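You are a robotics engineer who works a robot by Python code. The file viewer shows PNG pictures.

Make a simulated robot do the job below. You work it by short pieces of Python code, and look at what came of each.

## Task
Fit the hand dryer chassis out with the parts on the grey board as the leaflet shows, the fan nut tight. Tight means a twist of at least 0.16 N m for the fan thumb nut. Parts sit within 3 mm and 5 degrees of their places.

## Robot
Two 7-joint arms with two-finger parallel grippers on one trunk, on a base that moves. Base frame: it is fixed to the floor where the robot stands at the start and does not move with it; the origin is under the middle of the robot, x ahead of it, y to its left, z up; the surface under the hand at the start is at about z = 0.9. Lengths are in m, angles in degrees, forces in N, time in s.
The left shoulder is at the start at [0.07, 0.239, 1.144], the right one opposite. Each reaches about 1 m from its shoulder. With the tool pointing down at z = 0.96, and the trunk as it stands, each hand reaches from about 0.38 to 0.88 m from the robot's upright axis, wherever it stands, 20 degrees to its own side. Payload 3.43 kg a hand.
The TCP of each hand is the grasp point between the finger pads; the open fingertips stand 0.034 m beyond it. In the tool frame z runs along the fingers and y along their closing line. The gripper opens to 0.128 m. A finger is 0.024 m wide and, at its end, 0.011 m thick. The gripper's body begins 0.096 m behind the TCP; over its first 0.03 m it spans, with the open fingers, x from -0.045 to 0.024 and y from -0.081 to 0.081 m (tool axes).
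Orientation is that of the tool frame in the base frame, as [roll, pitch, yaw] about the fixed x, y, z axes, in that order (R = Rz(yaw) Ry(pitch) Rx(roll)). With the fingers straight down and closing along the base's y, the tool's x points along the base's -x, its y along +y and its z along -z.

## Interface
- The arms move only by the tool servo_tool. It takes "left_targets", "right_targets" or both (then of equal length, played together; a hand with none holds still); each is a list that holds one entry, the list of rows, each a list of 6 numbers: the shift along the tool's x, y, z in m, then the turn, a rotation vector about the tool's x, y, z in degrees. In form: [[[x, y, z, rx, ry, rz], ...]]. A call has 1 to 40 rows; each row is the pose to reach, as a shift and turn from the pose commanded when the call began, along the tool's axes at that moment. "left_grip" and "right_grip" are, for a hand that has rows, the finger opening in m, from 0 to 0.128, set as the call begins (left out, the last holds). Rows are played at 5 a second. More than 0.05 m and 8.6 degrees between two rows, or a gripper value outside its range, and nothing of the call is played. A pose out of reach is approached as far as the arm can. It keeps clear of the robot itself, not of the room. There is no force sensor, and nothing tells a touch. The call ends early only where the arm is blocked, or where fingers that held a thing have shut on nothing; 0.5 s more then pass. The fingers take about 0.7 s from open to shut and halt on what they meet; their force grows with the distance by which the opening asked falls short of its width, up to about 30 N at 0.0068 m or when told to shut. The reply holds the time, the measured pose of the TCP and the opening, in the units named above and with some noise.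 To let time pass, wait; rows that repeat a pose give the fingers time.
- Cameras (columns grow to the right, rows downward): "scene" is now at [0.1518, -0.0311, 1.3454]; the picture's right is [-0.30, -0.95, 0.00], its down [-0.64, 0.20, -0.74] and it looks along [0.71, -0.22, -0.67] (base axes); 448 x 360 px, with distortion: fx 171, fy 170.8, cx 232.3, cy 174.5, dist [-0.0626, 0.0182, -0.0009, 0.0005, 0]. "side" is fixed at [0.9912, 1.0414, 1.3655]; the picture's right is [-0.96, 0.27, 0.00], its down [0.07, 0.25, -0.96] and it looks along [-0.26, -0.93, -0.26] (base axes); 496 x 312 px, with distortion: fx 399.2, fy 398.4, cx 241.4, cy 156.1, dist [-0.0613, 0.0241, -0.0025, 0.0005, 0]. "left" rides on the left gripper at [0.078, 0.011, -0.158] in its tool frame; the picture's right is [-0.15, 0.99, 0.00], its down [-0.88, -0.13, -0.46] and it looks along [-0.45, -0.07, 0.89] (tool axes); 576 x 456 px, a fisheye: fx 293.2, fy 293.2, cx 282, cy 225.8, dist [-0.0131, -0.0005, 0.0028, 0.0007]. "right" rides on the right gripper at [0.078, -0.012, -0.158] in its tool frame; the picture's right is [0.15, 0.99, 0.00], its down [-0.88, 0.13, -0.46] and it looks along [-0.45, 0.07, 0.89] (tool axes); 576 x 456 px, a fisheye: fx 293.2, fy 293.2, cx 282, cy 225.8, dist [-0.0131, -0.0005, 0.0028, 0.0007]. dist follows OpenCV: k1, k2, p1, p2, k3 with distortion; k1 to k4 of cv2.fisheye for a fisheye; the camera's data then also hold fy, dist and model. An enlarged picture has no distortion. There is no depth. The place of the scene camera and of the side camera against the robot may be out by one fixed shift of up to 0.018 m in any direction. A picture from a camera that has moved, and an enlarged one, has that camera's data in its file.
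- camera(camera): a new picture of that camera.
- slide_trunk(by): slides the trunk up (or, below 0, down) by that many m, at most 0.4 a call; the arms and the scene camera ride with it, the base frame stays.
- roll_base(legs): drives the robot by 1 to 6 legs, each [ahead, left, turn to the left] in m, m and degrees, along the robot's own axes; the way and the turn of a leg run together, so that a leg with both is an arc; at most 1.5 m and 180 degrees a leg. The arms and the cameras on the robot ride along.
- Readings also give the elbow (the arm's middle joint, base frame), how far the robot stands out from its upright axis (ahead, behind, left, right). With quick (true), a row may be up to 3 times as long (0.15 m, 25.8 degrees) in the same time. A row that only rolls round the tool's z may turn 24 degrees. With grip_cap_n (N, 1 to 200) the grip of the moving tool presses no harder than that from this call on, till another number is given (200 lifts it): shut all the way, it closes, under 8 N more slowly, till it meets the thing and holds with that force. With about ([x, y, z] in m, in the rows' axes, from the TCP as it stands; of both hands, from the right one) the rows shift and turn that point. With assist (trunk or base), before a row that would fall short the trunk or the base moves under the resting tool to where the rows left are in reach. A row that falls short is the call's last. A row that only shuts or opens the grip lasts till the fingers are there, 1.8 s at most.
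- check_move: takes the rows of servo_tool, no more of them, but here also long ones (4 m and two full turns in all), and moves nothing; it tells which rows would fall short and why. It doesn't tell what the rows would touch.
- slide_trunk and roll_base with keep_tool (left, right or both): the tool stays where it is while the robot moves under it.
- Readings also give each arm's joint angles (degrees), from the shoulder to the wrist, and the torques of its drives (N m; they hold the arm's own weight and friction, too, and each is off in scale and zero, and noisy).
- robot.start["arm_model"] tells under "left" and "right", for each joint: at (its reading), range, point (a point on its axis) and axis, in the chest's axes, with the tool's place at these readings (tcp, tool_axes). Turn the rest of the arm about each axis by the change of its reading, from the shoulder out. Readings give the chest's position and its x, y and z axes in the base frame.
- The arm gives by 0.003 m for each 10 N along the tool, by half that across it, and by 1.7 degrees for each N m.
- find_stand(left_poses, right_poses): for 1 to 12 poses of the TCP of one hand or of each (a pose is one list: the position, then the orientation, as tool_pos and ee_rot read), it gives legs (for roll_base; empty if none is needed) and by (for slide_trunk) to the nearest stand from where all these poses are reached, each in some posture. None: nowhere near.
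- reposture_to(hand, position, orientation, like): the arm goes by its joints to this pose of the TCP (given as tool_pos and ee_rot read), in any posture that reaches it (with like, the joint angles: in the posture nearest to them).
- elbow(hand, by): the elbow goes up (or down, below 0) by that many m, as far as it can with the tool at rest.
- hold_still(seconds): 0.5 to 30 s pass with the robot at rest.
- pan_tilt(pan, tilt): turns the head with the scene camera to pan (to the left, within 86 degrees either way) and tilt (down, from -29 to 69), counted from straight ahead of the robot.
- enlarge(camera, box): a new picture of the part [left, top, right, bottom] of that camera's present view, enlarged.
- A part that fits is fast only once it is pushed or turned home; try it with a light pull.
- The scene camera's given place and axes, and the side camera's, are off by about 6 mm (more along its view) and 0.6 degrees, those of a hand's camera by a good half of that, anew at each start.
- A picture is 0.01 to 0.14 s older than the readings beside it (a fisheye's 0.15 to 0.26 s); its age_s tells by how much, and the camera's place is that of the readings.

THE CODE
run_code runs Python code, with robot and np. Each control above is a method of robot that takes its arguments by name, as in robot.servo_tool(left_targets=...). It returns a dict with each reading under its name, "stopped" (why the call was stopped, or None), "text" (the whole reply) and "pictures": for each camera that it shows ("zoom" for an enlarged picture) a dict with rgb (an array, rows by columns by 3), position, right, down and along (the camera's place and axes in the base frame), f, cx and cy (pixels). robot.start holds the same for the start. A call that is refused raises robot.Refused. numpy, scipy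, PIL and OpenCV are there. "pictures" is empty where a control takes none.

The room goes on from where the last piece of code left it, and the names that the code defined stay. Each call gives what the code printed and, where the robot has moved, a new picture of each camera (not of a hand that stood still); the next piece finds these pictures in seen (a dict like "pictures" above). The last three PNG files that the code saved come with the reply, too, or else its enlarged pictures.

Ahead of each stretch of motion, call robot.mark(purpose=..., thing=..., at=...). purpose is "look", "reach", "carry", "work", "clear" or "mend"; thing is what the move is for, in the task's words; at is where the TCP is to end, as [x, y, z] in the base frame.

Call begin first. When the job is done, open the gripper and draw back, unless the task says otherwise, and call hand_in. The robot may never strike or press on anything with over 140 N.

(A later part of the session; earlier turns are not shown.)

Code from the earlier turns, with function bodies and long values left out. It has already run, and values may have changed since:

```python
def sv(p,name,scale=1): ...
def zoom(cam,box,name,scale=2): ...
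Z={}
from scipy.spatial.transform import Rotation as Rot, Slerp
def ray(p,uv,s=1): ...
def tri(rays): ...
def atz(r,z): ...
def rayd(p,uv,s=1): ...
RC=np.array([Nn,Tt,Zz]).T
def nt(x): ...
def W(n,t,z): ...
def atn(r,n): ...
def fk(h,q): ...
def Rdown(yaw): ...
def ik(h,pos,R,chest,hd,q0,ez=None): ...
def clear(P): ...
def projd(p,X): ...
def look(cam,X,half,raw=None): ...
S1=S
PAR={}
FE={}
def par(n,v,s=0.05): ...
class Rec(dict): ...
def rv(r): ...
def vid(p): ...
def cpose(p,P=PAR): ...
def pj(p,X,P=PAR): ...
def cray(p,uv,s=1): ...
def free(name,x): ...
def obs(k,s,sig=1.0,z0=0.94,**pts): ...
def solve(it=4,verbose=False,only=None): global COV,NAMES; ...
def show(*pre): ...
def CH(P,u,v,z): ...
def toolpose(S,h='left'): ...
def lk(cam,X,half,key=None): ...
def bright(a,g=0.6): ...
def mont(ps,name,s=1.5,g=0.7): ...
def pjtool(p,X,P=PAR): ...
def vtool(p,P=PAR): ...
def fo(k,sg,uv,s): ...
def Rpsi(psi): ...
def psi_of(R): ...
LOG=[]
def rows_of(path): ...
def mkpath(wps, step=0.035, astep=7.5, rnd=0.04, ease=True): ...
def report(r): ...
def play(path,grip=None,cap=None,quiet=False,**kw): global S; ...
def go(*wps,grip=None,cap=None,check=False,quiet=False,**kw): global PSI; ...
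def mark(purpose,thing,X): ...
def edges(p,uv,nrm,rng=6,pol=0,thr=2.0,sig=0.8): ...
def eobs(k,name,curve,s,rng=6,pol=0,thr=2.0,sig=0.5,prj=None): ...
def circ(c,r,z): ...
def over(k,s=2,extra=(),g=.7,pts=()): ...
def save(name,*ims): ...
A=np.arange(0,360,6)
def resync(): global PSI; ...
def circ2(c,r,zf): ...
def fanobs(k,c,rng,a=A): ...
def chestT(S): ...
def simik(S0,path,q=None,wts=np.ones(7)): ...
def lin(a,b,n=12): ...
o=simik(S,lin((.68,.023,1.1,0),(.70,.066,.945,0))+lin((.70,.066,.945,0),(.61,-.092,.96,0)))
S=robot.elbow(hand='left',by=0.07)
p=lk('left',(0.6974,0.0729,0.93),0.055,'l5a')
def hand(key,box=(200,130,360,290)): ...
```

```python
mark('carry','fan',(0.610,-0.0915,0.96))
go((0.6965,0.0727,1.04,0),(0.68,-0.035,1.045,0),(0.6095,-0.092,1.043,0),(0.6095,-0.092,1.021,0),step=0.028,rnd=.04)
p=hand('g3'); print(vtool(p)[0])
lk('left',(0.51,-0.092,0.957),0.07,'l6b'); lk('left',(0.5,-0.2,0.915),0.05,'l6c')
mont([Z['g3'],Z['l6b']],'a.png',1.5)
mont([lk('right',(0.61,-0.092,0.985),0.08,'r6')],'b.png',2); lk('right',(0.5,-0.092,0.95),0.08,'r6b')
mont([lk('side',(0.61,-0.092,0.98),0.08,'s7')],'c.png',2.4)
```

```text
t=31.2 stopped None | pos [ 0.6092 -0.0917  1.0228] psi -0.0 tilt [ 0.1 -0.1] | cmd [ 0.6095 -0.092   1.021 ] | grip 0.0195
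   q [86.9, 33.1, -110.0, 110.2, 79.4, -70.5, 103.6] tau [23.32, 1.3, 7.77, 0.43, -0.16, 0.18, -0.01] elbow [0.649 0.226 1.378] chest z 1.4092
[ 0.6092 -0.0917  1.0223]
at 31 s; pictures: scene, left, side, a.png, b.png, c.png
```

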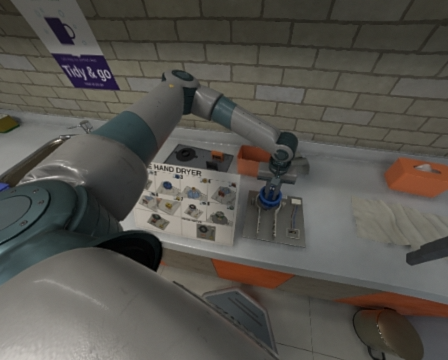

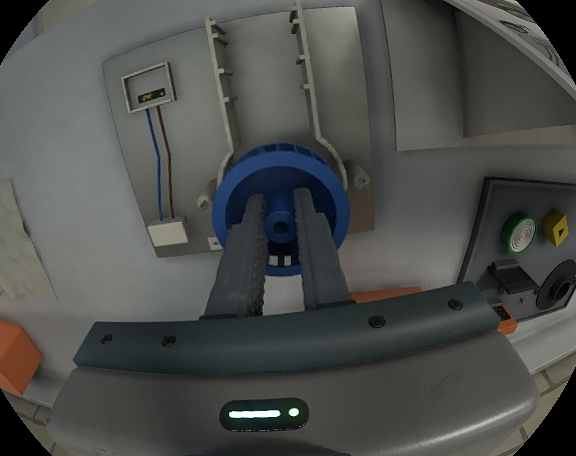

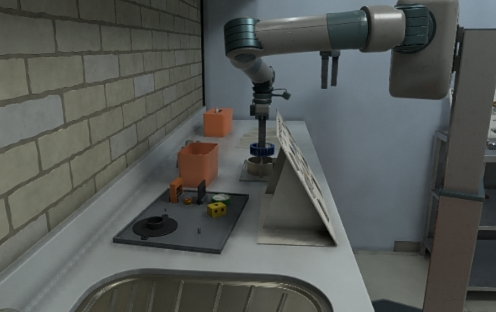

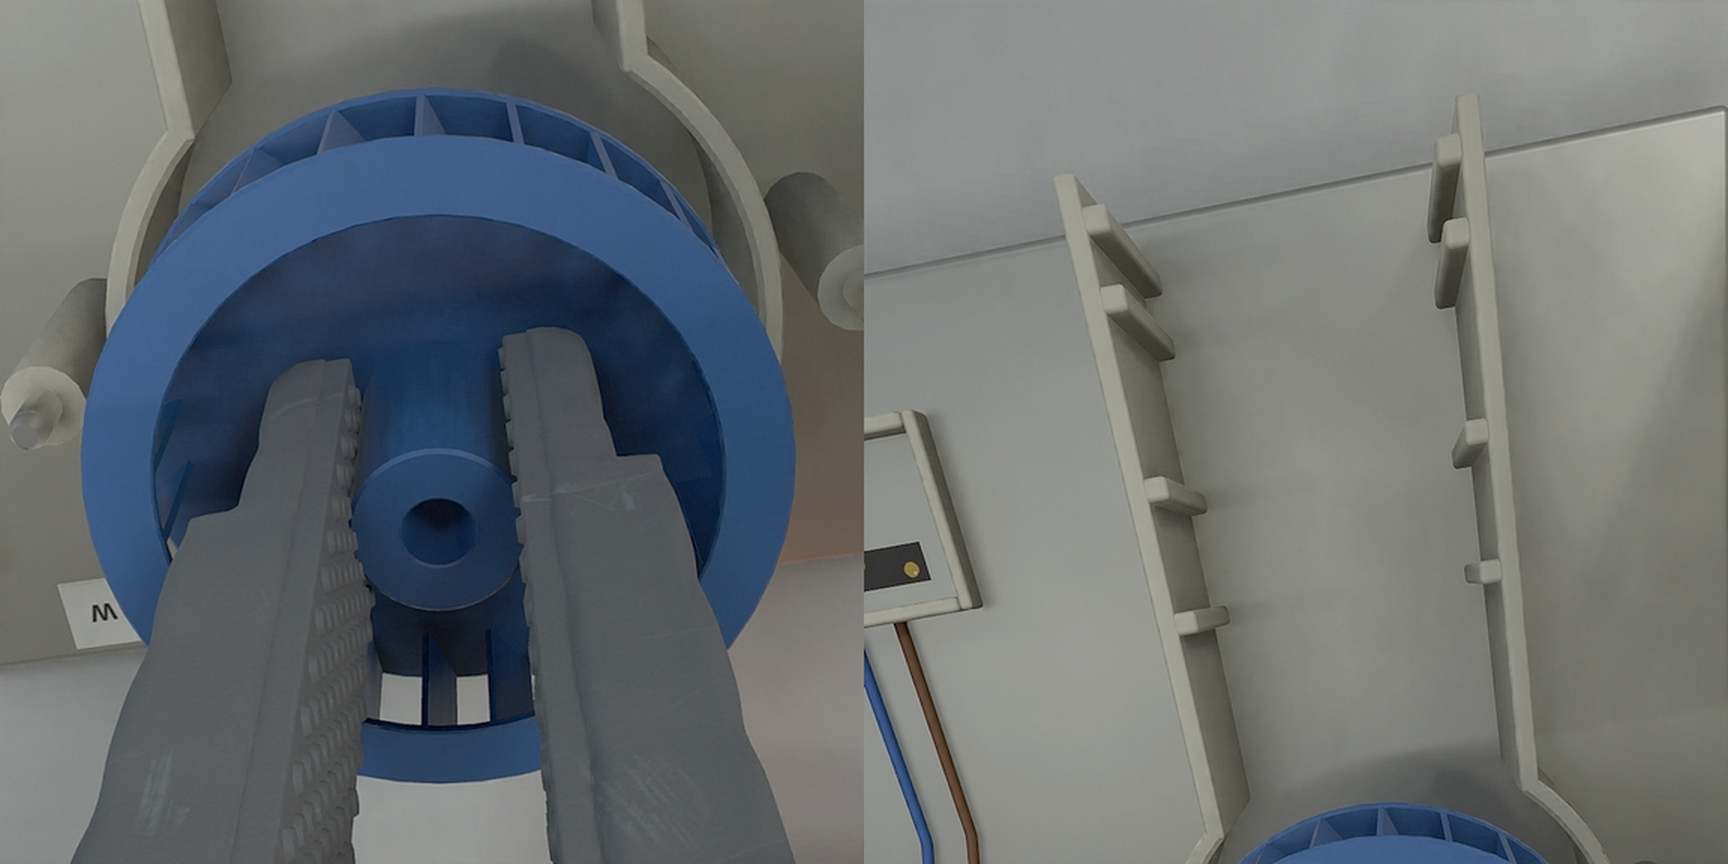

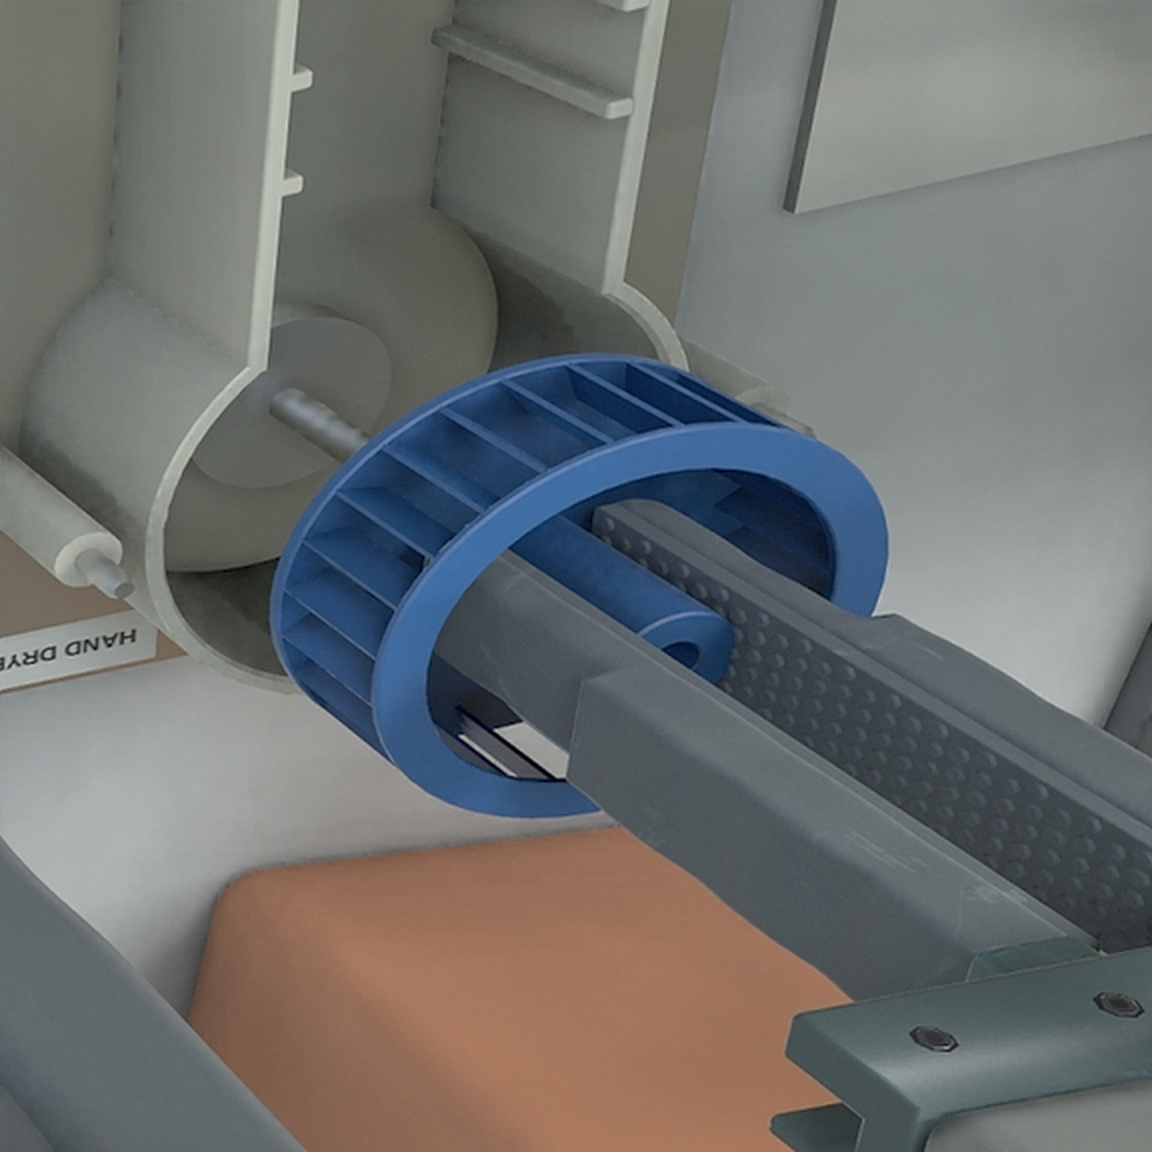

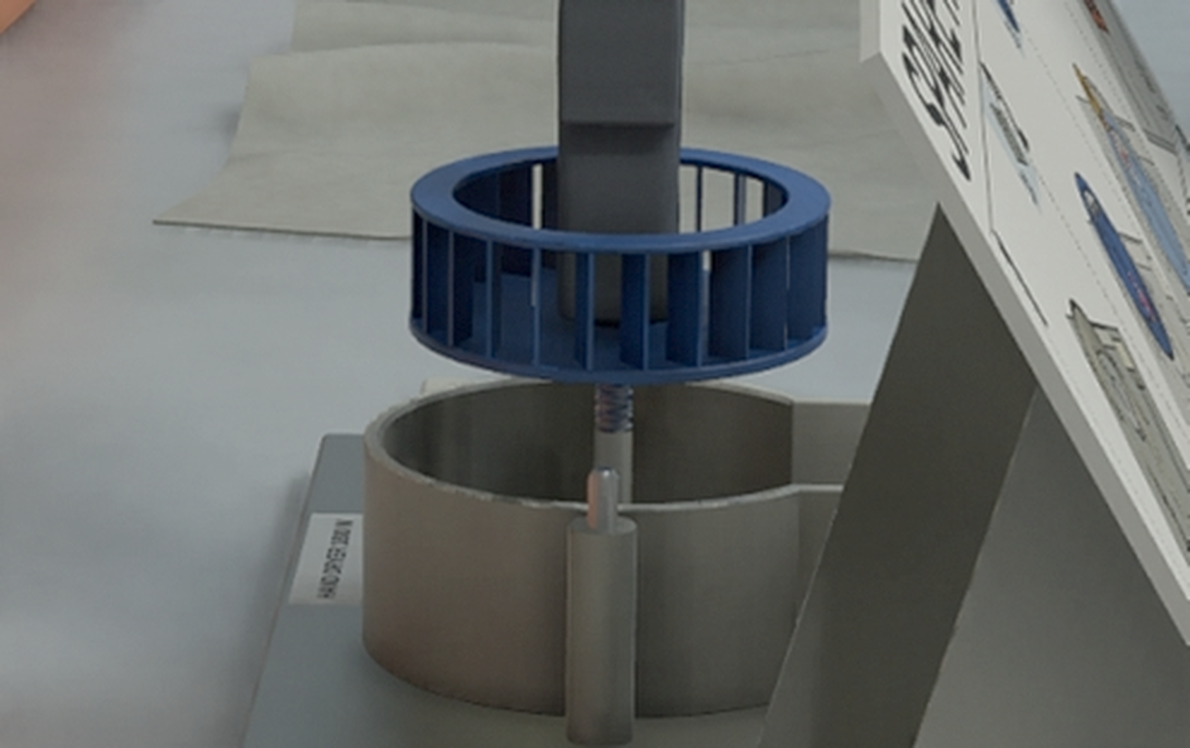

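```python
obs('g3',1.5,postR=(44,405),pinR=(23,433))
obs('l6b',1.5,R1=(1096-864,220),R2=(1114-864,299),R3=(1156-864,490),R4=(1186-864,623),L1=(1449-864,152),L2=(1457-864,234),L3=(1477-864,434),L4=(1490-864,572),pNL=(918-864,541),pFL=(931-864,580))
obs('r6',2,postR=(89,560),pinR=(125,591),R3=(302,77),R4=(292,182),L4=(620,107))
par('ch.ro',.053,.005)
ringc=circ('ch','ch.ro','ch.zw')
solve(2)
for rng in (8,3):
    for k in ('l1a','r0a','r1a','l4a'): eobs(k,'ring',ringc,np.arange(-70,71,5),rng,pol=0)
    solve(2)
show('ch.ro')
eobs('g3','ring',ringc,np.r_[np.arange(110,136,3),np.arange(-135,-104,3)],3)
eobs('r6','ring',ringc,np.r_[np.arange(105,136,3),np.arange(-135,-50,4)],3)
for k in ('s5','c2'): eobs(k,'ring',ringc,np.arange(-70,10,5),3)
free('hub3',(0.609,-0.0917,1.0205))
def fan3(c,kl,kr,ks,rng):
    z0=lambda P:P[c+'.z']-P['hub.z']+P['fan.z0']
    fanobs(kl,c,rng,np.arange(85,270,4))
    zr=lambda P:P[c+'.z']-P['hub.z']+P['fan.zr']
    eobs(kr,'ro',circ2(c,'fan.ro',zr),np.arange(70,340,5),rng); eobs(kr,'ri',circ2(c,'fan.ri',zr),np.arange(80,330,5),rng); eobs(kr,'z0',circ2(c,'fan.ro',z0),np.arange(160,290,5),rng)
    if ks:
        a=np.r_[np.arange(-65,61,6),np.arange(120,245,6)]
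        eobs(ks,'ro',circ2(c,'fan.ro',zr),a,rng); eobs(ks,'ri',circ2(c,'fan.ri',zr),a,rng)
for rng in (7,3):
    fan3('hub3','g3','r6','s7',rng); solve(2)
show('hub3','ch.','left'); print(vtool(Z['g3']))
def rel(a,b):
    for x in 'nt':
        i,j=NAMES.index(f'{a}.{x}'),NAMES.index(f'{b}.{x}'); print(x,'%.2f (%.2f) mm'%(1e3*(PAR[NAMES[i]]-PAR[NAMES[j]]),1e3*(COV[i,i]+COV[j,j]-2*COV[i,j])**.5),end='; ')
    print()
rel('hub3','ch')
save('a.png',over('g3',1.5),over('r6',1.5)); save('b.png',over('s7',2),over('l1a',1.2))
```

```text
ch.ro=54.04(0.11)
hub3.n=609.25(0.45)  hub3.t=-92.14(0.29)  hub3.z=1021.46(1.06)
ch.n=609.99(0.46)  ch.t=-91.21(0.29)  ch.yaw=0.08(0.05)  ch.zw=956.02(1.09)  ch.zp=910.96(1.14)  ch.zpost=957.17(1.10)  ch.zpin=968.82(1.09)  ch.zs=972.51(1.11)  ch.vp=65.97(0.10)  ch.vr=30.22(0.05)  ch.u1=-143.38(0.17)  ch.u2=-132.40(0.16)  ch.u3=-103.47(0.14)  ch.u4=-80.57(0.12)  ch.su=-109.88(0.16)  ch.sv=-109.91(0.15)  ch.sa=18.01(0.08)  ch.sb=22.44(0.08)  ch.sz=918.06(1.14)  ch.ro=54.02(0.07)
left.p0=0.38(0.21)  left.r0=0.08(0.06)  left.p1=-3.40(0.30)  left.r1=0.08(0.05)  left.p2=-0.93(1.01)  left.r2=0.29(0.04)
(array([ 0.6094, -0.092 ,  1.0229]), array([[-1.    , -0.0018,  0.0001],
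       [-0.0018,  1.    , -0.0021],
       [-0.0001, -0.0021, -1.    ]]))
n -0.74 (0.12) mm; t -0.93 (0.08) mm;
at 31 s; pictures: a.png, b.png
```

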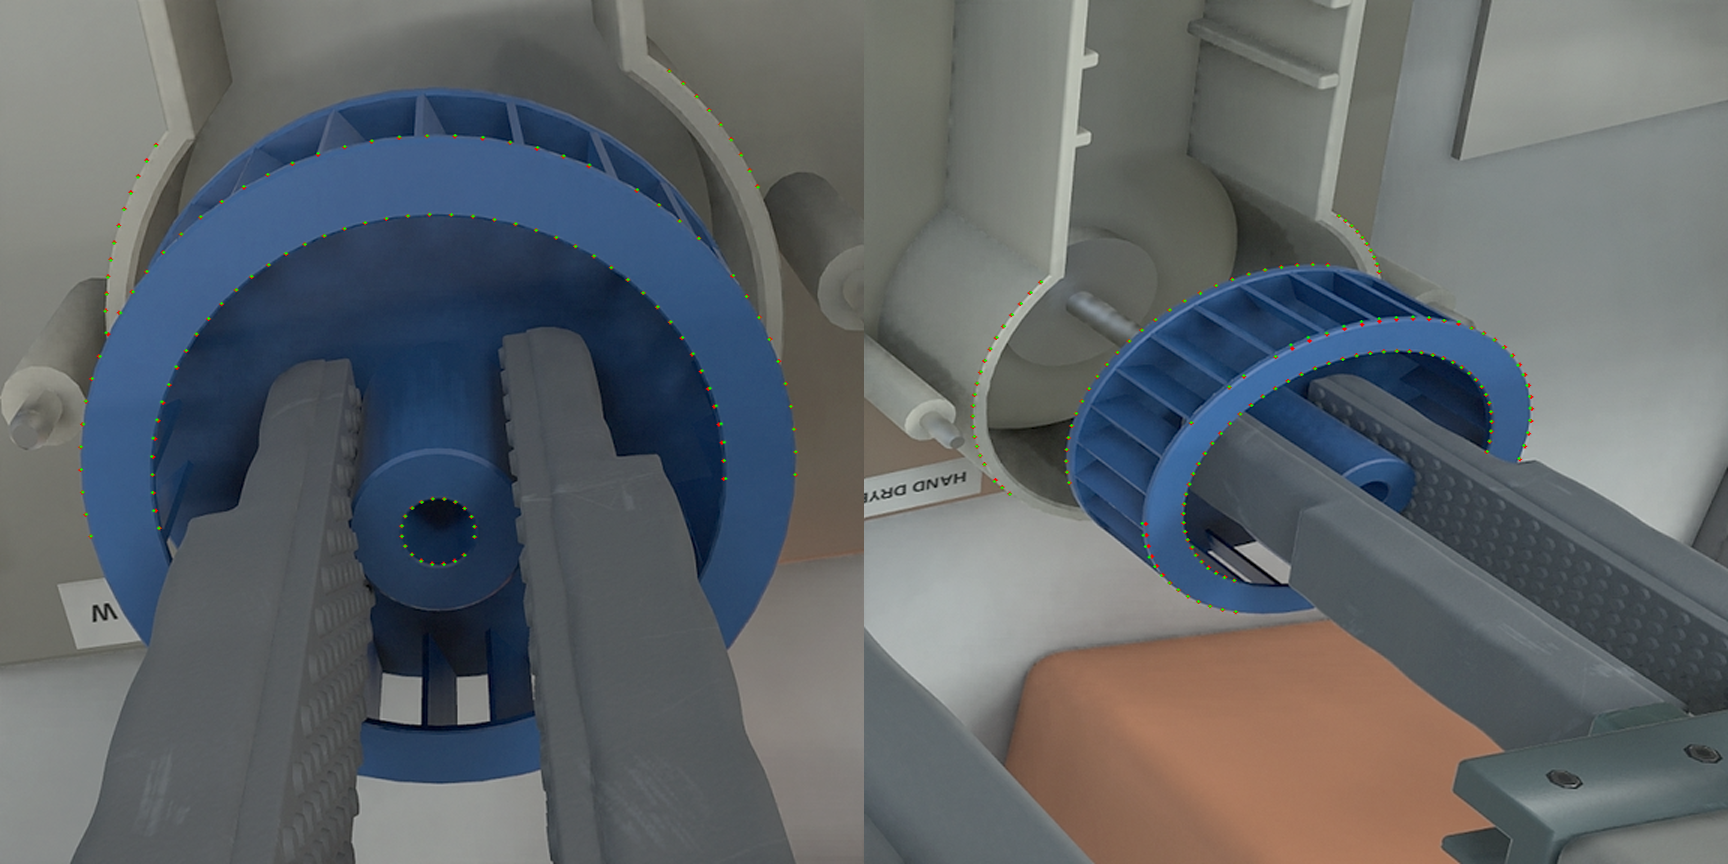

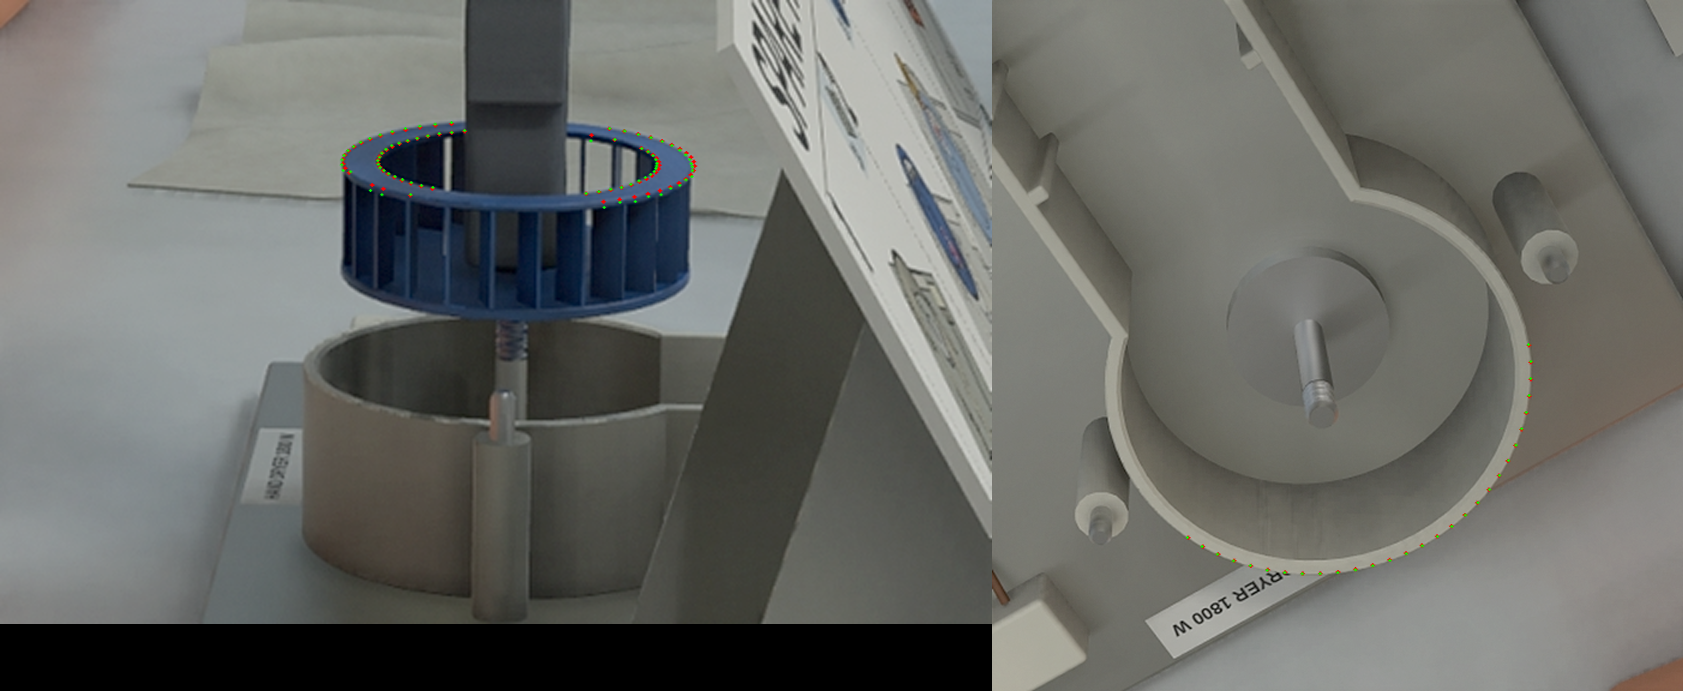

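```python
def force(Sa,Sb):
    q=np.array(Sb['left_joint angles'],float); c,Rc=chestT(Sb); x,Rx,_=fk('left',q); J=[]
    for i in range(7):
        dq=q.copy();dq[i]+=.01;J.append(RC.T@Rc@(fk('left',dq)[0]-x)/np.radians(.01))
    w=1/np.array([.6,.6,.4,.4,.08,.08,.08]); d=np.array(Sb['left_joint torques'])-np.array(Sa['left_joint torques'])
    return -np.linalg.lstsq(np.array(J)*w[:,None],d*w,rcond=None)[0]   # force on the tool
S0=S
go((0.6101,-0.0911,1.017,0),(0.6101,-0.0911,1.004,0),step=0.004,rnd=.001)
print(force(S0,S)); p=hand('g4'); print(vtool(p)[0])
mont([p,lk('right',(0.61,-0.092,0.975),0.08,'r7')],'a.png',1.5)
```

```text
t=32.6 stopped None | pos [ 0.6104 -0.0904  1.0056] psi -0.0 tilt [ 0.1 -0.1] | cmd [ 0.6101 -0.0911  1.004 ] | grip 0.0195
   q [85.2, 32.9, -110.4, 109.0, 77.9, -69.6, 103.2] tau [23.97, 0.54, 7.88, 0.68, -0.23, 0.14, -0.06] elbow [0.649 0.227 1.367] chest z 1.4092
[-0.1796 -0.0265 -0.8437]
[ 0.6116 -0.0904  1.0057]
at 33 s; pictures: scene, left, side, a.png
```

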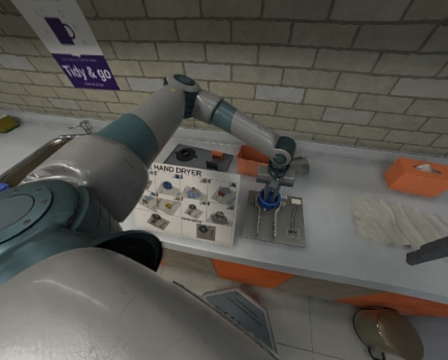

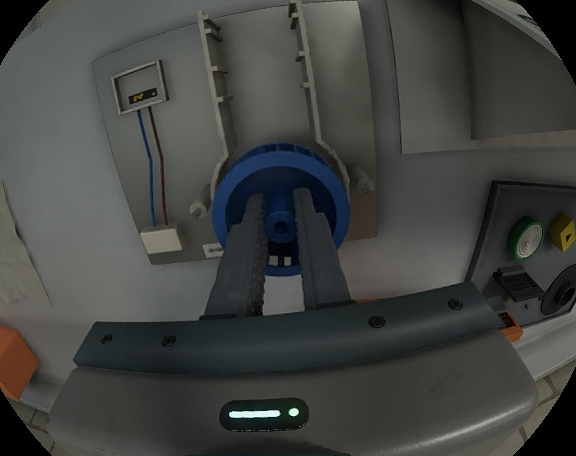

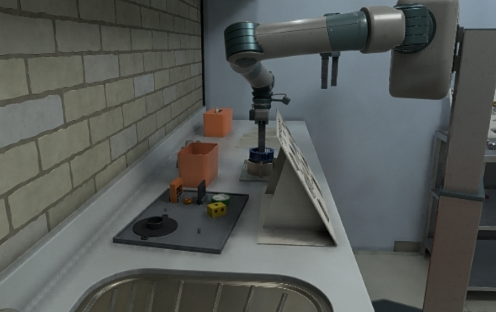

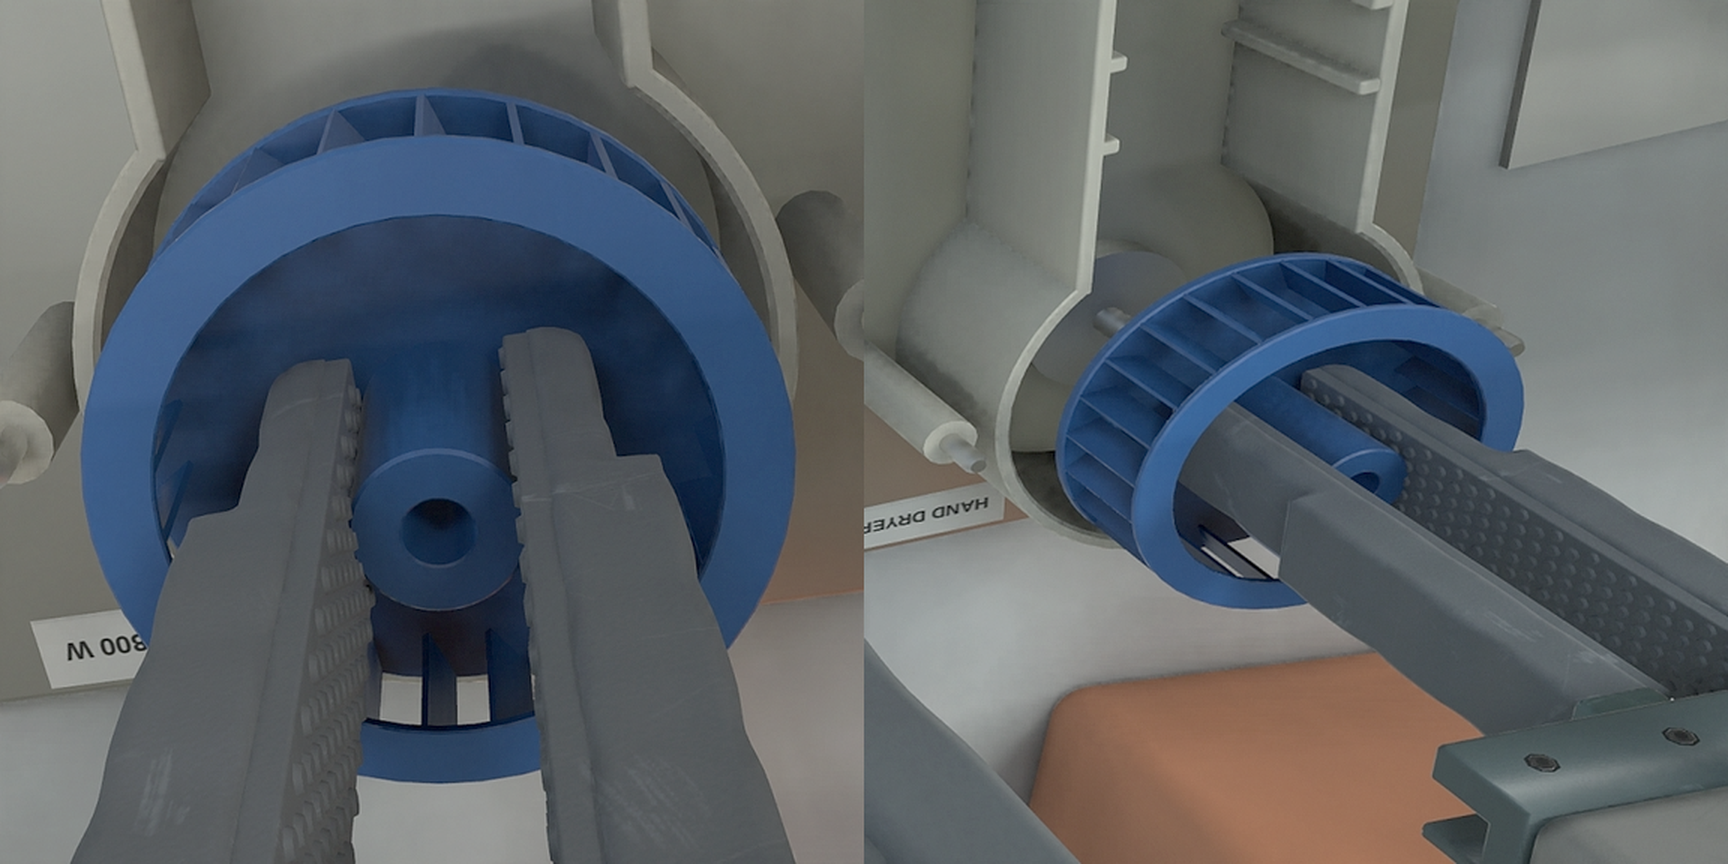

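```python
par('ch.rb',.022,.005);par('ch.zb',.917,.005)
for rng in (5,2):
    eobs('l4a','boss',circ('ch','ch.rb','ch.zb'),np.arange(-50,230,8),rng,thr=4); eobs('l1a','boss',circ('ch','ch.rb','ch.zb'),np.arange(100,240,8),rng); solve(2)
show('ch.rb','ch.zb')
zs=1.021-((PAR['hub3.z']-0.040)-PAR['ch.zb']); print(zs)
S0=S
go((0.6096,-0.0914,zs-0.0015,0),step=0.008)
print(force(S0,S)); p=hand('g5'); print(vtool(p)[0])
mont([p,lk('right',(0.61,-0.092,0.955),0.08,'r8')],'a.png',1.5)
```

```text
ch.rb=21.99(0.13)
ch.zb=918.94(1.17)
0.9585511093128082
t=34.6 stopped None | pos [ 0.6096 -0.0918  0.9616] psi 0.1 tilt [-0.1 -0. ] | cmd [ 0.6096 -0.0914  0.9571] | grip 0.0195
   q [80.7, 31.7, -111.3, 105.3, 74.3, -67.2, 102.4] tau [20.64, 0.1, 6.26, 0.89, -0.16, 0.47, -0.06] elbow [0.642 0.217 1.332] chest z 1.4089
[0.7177 1.2911 6.5209]
[ 0.6108 -0.0914  0.9605]
at 35 s; pictures: scene, left, side, a.png
```

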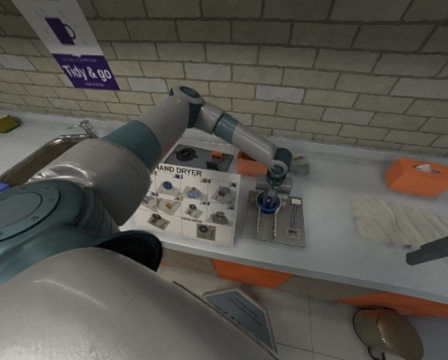

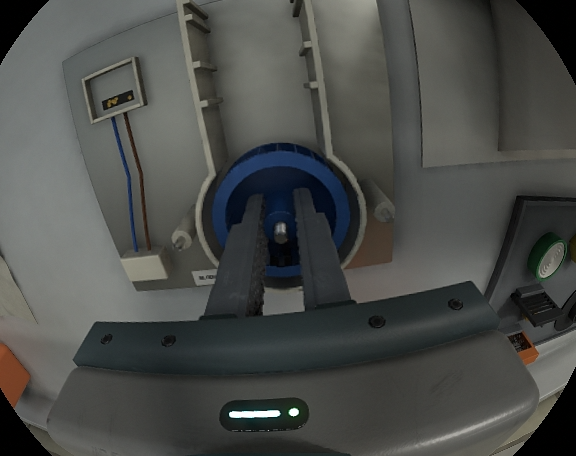

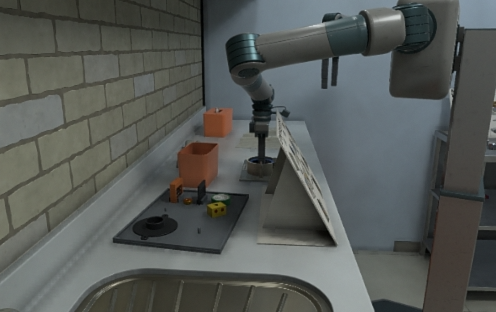

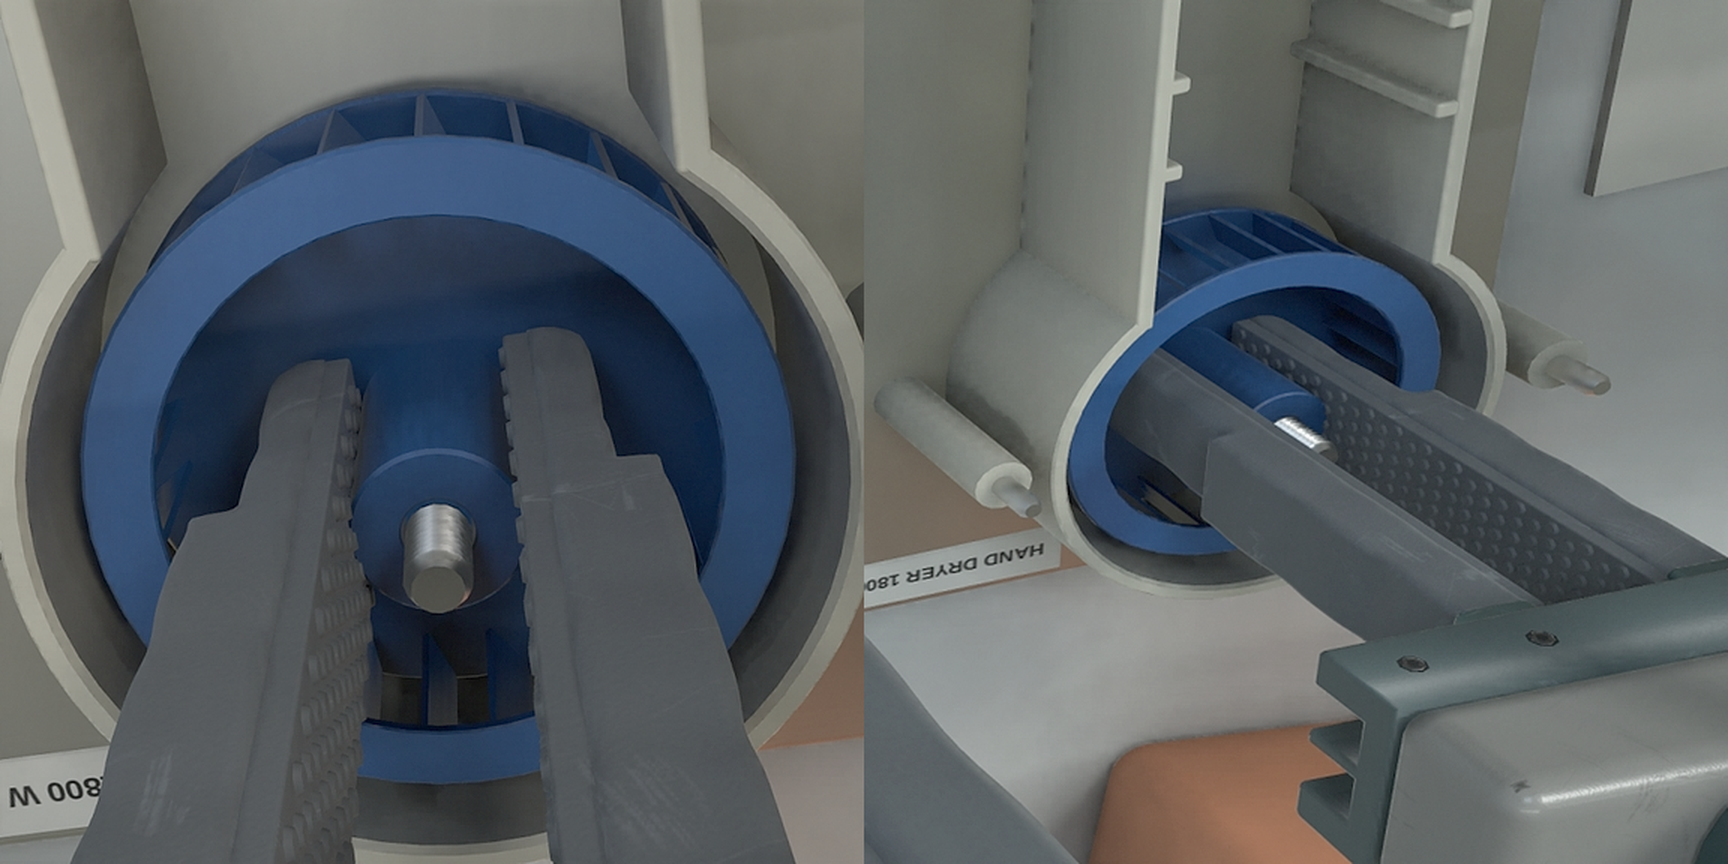

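```python
free('hub4',(0.610,-0.0912,0.959))
obs('g5',1.5,shaft=(437,588)); obs('r8',1.5,postL=(1561-864,363),postR=(1003-864,485),pinL=(1603-864,385),pinR=(1033-864,510),R3=(1181-864,83),R4=(1174-864,170),L4=(1448-864,105),L3=(1462-864,16))
solve(2)
for rng in (5,3):
    eobs('g5','ring',ringc,np.r_[np.arange(104,136,3),np.arange(50,62,3),np.arange(-135,-114,3)],rng)
    eobs('r8','ring',ringc,np.r_[np.arange(90,136,3),np.arange(-135,-30,4)],rng)
    fanobs('g5','hub4',rng,np.arange(85,270,4)); zr=lambda P:P['hub4.z']-P['hub.z']+P['fan.zr']
    eobs('r8','ri',circ2('hub4','fan.ri',zr),np.arange(80,330,5),rng); eobs('r8','ro',circ2('hub4','fan.ro',zr),np.arange(80,190,5),rng); solve(2)
show('hub4','ch.zb'); rel('hub4','ch'); print(vtool(Z['g5'])[0])
if abs(PAR['hub4.z']-0.04-PAR['ch.zb'])<0.001:
    mark('clear','fan',(0.61,-0.0914,1.03))
    go((0.6096,-0.0914,0.9595,0),grip=0.034,quiet=True)
    go((0.6096,-0.0914,1.0,0),step=0.03,quiet=True)
    mark('reach','fan thumb nut',(0.817,0.2296,0.9425))
    go((0.6096,-0.0914,1.04,0),(0.70,-0.04,1.095,-2),(0.80,0.16,1.10,-5),(0.817,0.2296,1.05,-6.5),(0.817,0.2296,0.985,-6.5),grip=0.044,rnd=.04)
    p=hand('n1'); print(vtool(p)[0]); mont([p],'a.png',2); mont([lk('side',(0.817,0.2296,0.93),0.05,'s8')],'b.png',2.4)
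    mont([lk('side',(0.817-.06,0.2296,1.14),0.07,'s8c')],'c.png',1.5)
```

```text
hub4.n=610.22(0.43)  hub4.t=-91.25(0.26)  hub4.z=958.92(1.03)
ch.zb=919.32(1.13)
n 0.21 (0.10) mm; t -0.07 (0.06) mm; 
[ 0.6105 -0.0912  0.9599]
t=40.9 stopped None | pos [0.8192 0.2323 0.9843] psi -6.4 tilt [ 0.08 -0.21] | cmd [0.817  0.2296 0.985 ] | grip 0.0435
   q [83.7, 61.2, -111.1, 81.7, 90.7, -62.8, 38.6] tau [19.97, 2.84, 7.55, -1.19, -0.08, 0.0, -0.04] elbow [0.579 0.419 1.373] chest z 1.4108
[0.8189 0.2332 0.9849]
at 41 s; pictures: scene, left, side, a.png, b.png, c.png
```

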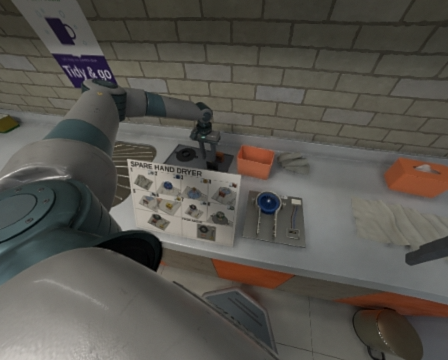

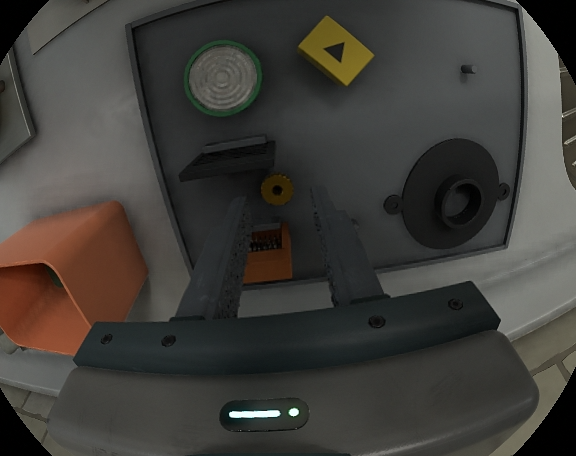

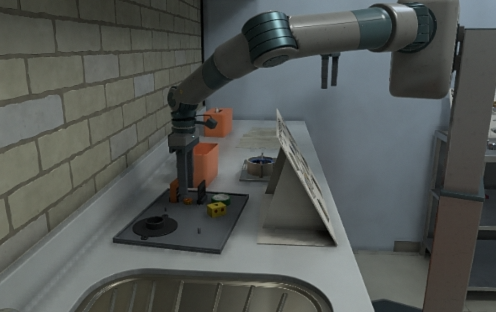

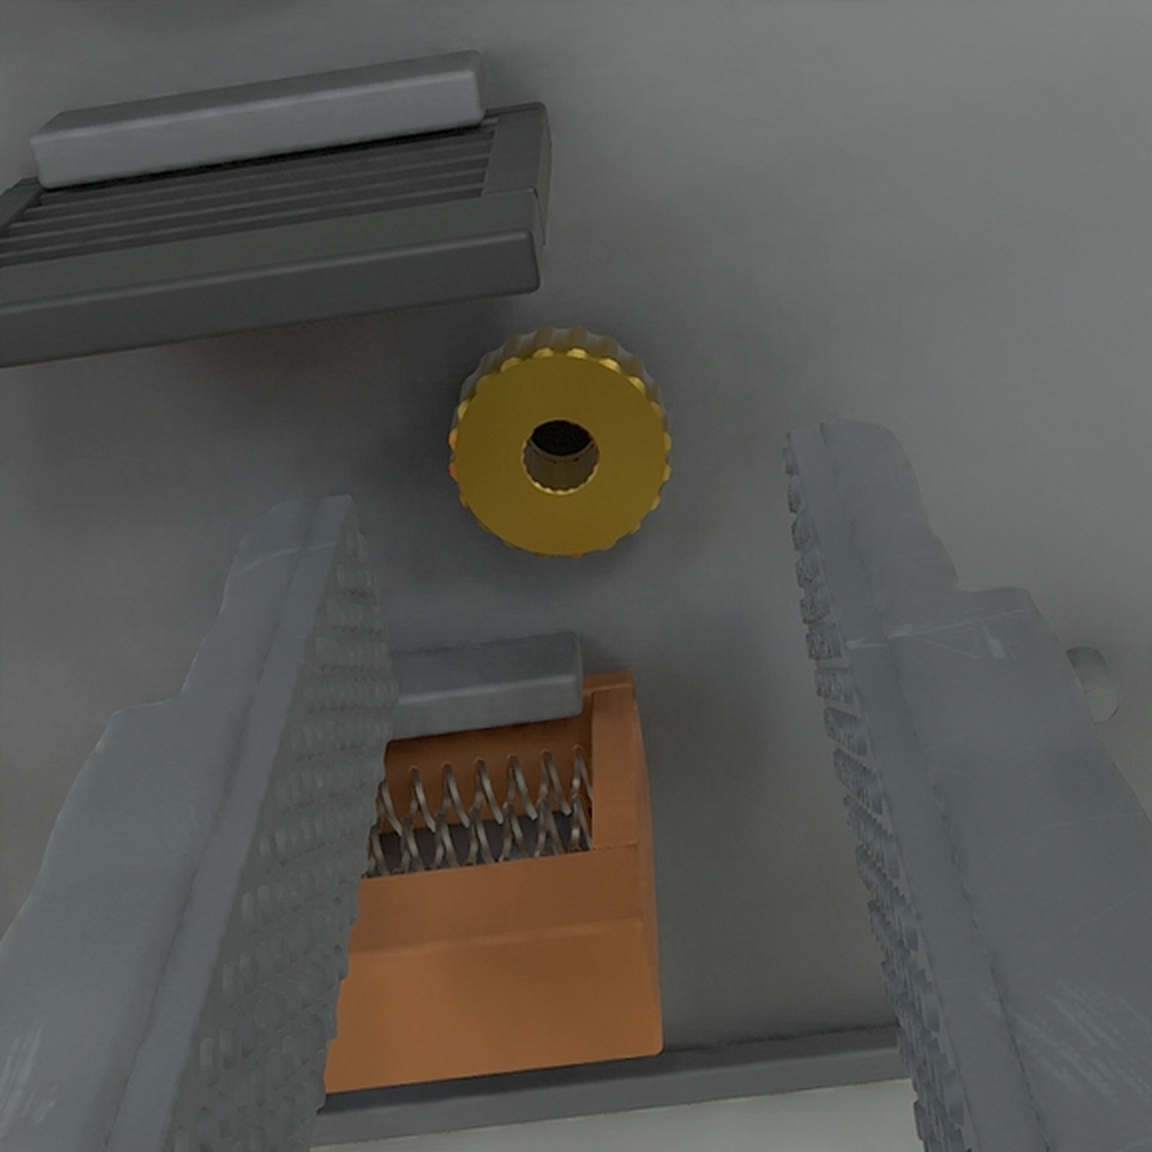

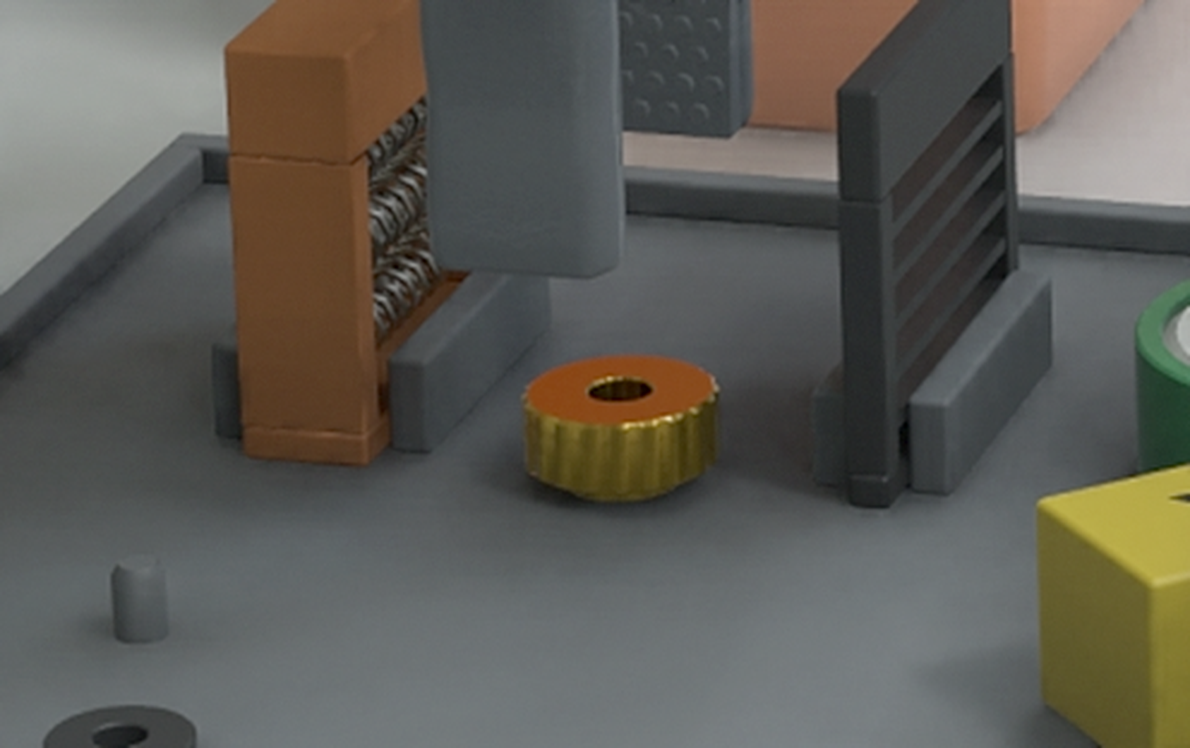

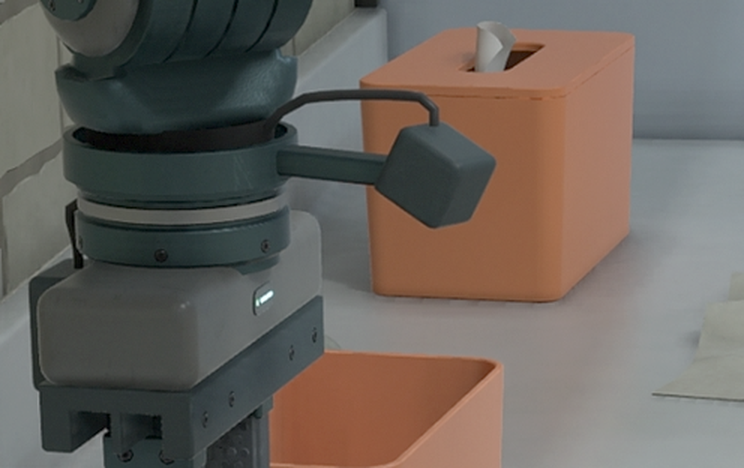

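```python
obs('n1',2,nut=(561,457),gNL=(531,230),gFL=(541,291),hNL=(645,920),hFL=(664,1053)); obs('s8',2.4,nut=(620,389))
solve(3); show('nut','hbNL.z','gbNL.z'); tp,tR=vtool(Z['n1']); print(tp)
for uv in [(449,455),(673,455)]: print(atz(cray(Z['n1'],uv,2),PAR['nut.z']-.001)-FE['nut'](PAR))
def intool(r,y):
    o,d=r; o=tR.T@(o-tp); d=tR.T@d; return o+d*(y-o[1])/d[1]
print(intool(cray(Z['s8c'],(463,172),1.5),.025),intool(cray(Z['s8c'],(497,161),1.5),-.002),intool(cray(Z['s8c'],(434,229),1.5),.025))
mont([lk('left',(0.72,0.26,0.93),0.075,'l7c'),lk('left',(0.866,0.392,0.91),0.085,'l7d')],'a.png',1.5,.6)
mont([lk('left',(0.78,0.205,0.94),0.04,'l7g')],'b.png',1.5,.45)
```

```text
nut.n=816.94(0.51)  nut.t=230.04(0.33)  nut.z=920.39(1.05)
hbNL.z=907.69(1.22)
gbNL.z=907.70(1.20)
[0.8184 0.2325 0.9848]
[-0.0034 -0.013  -0.001 ]
[ 0.0035  0.0128 -0.001 ]
[ 0.0934  0.025  -0.174 ] [ 0.0965 -0.002  -0.1724] [ 0.0845  0.025  -0.1569]
at 41 s; pictures: a.png, b.png
```

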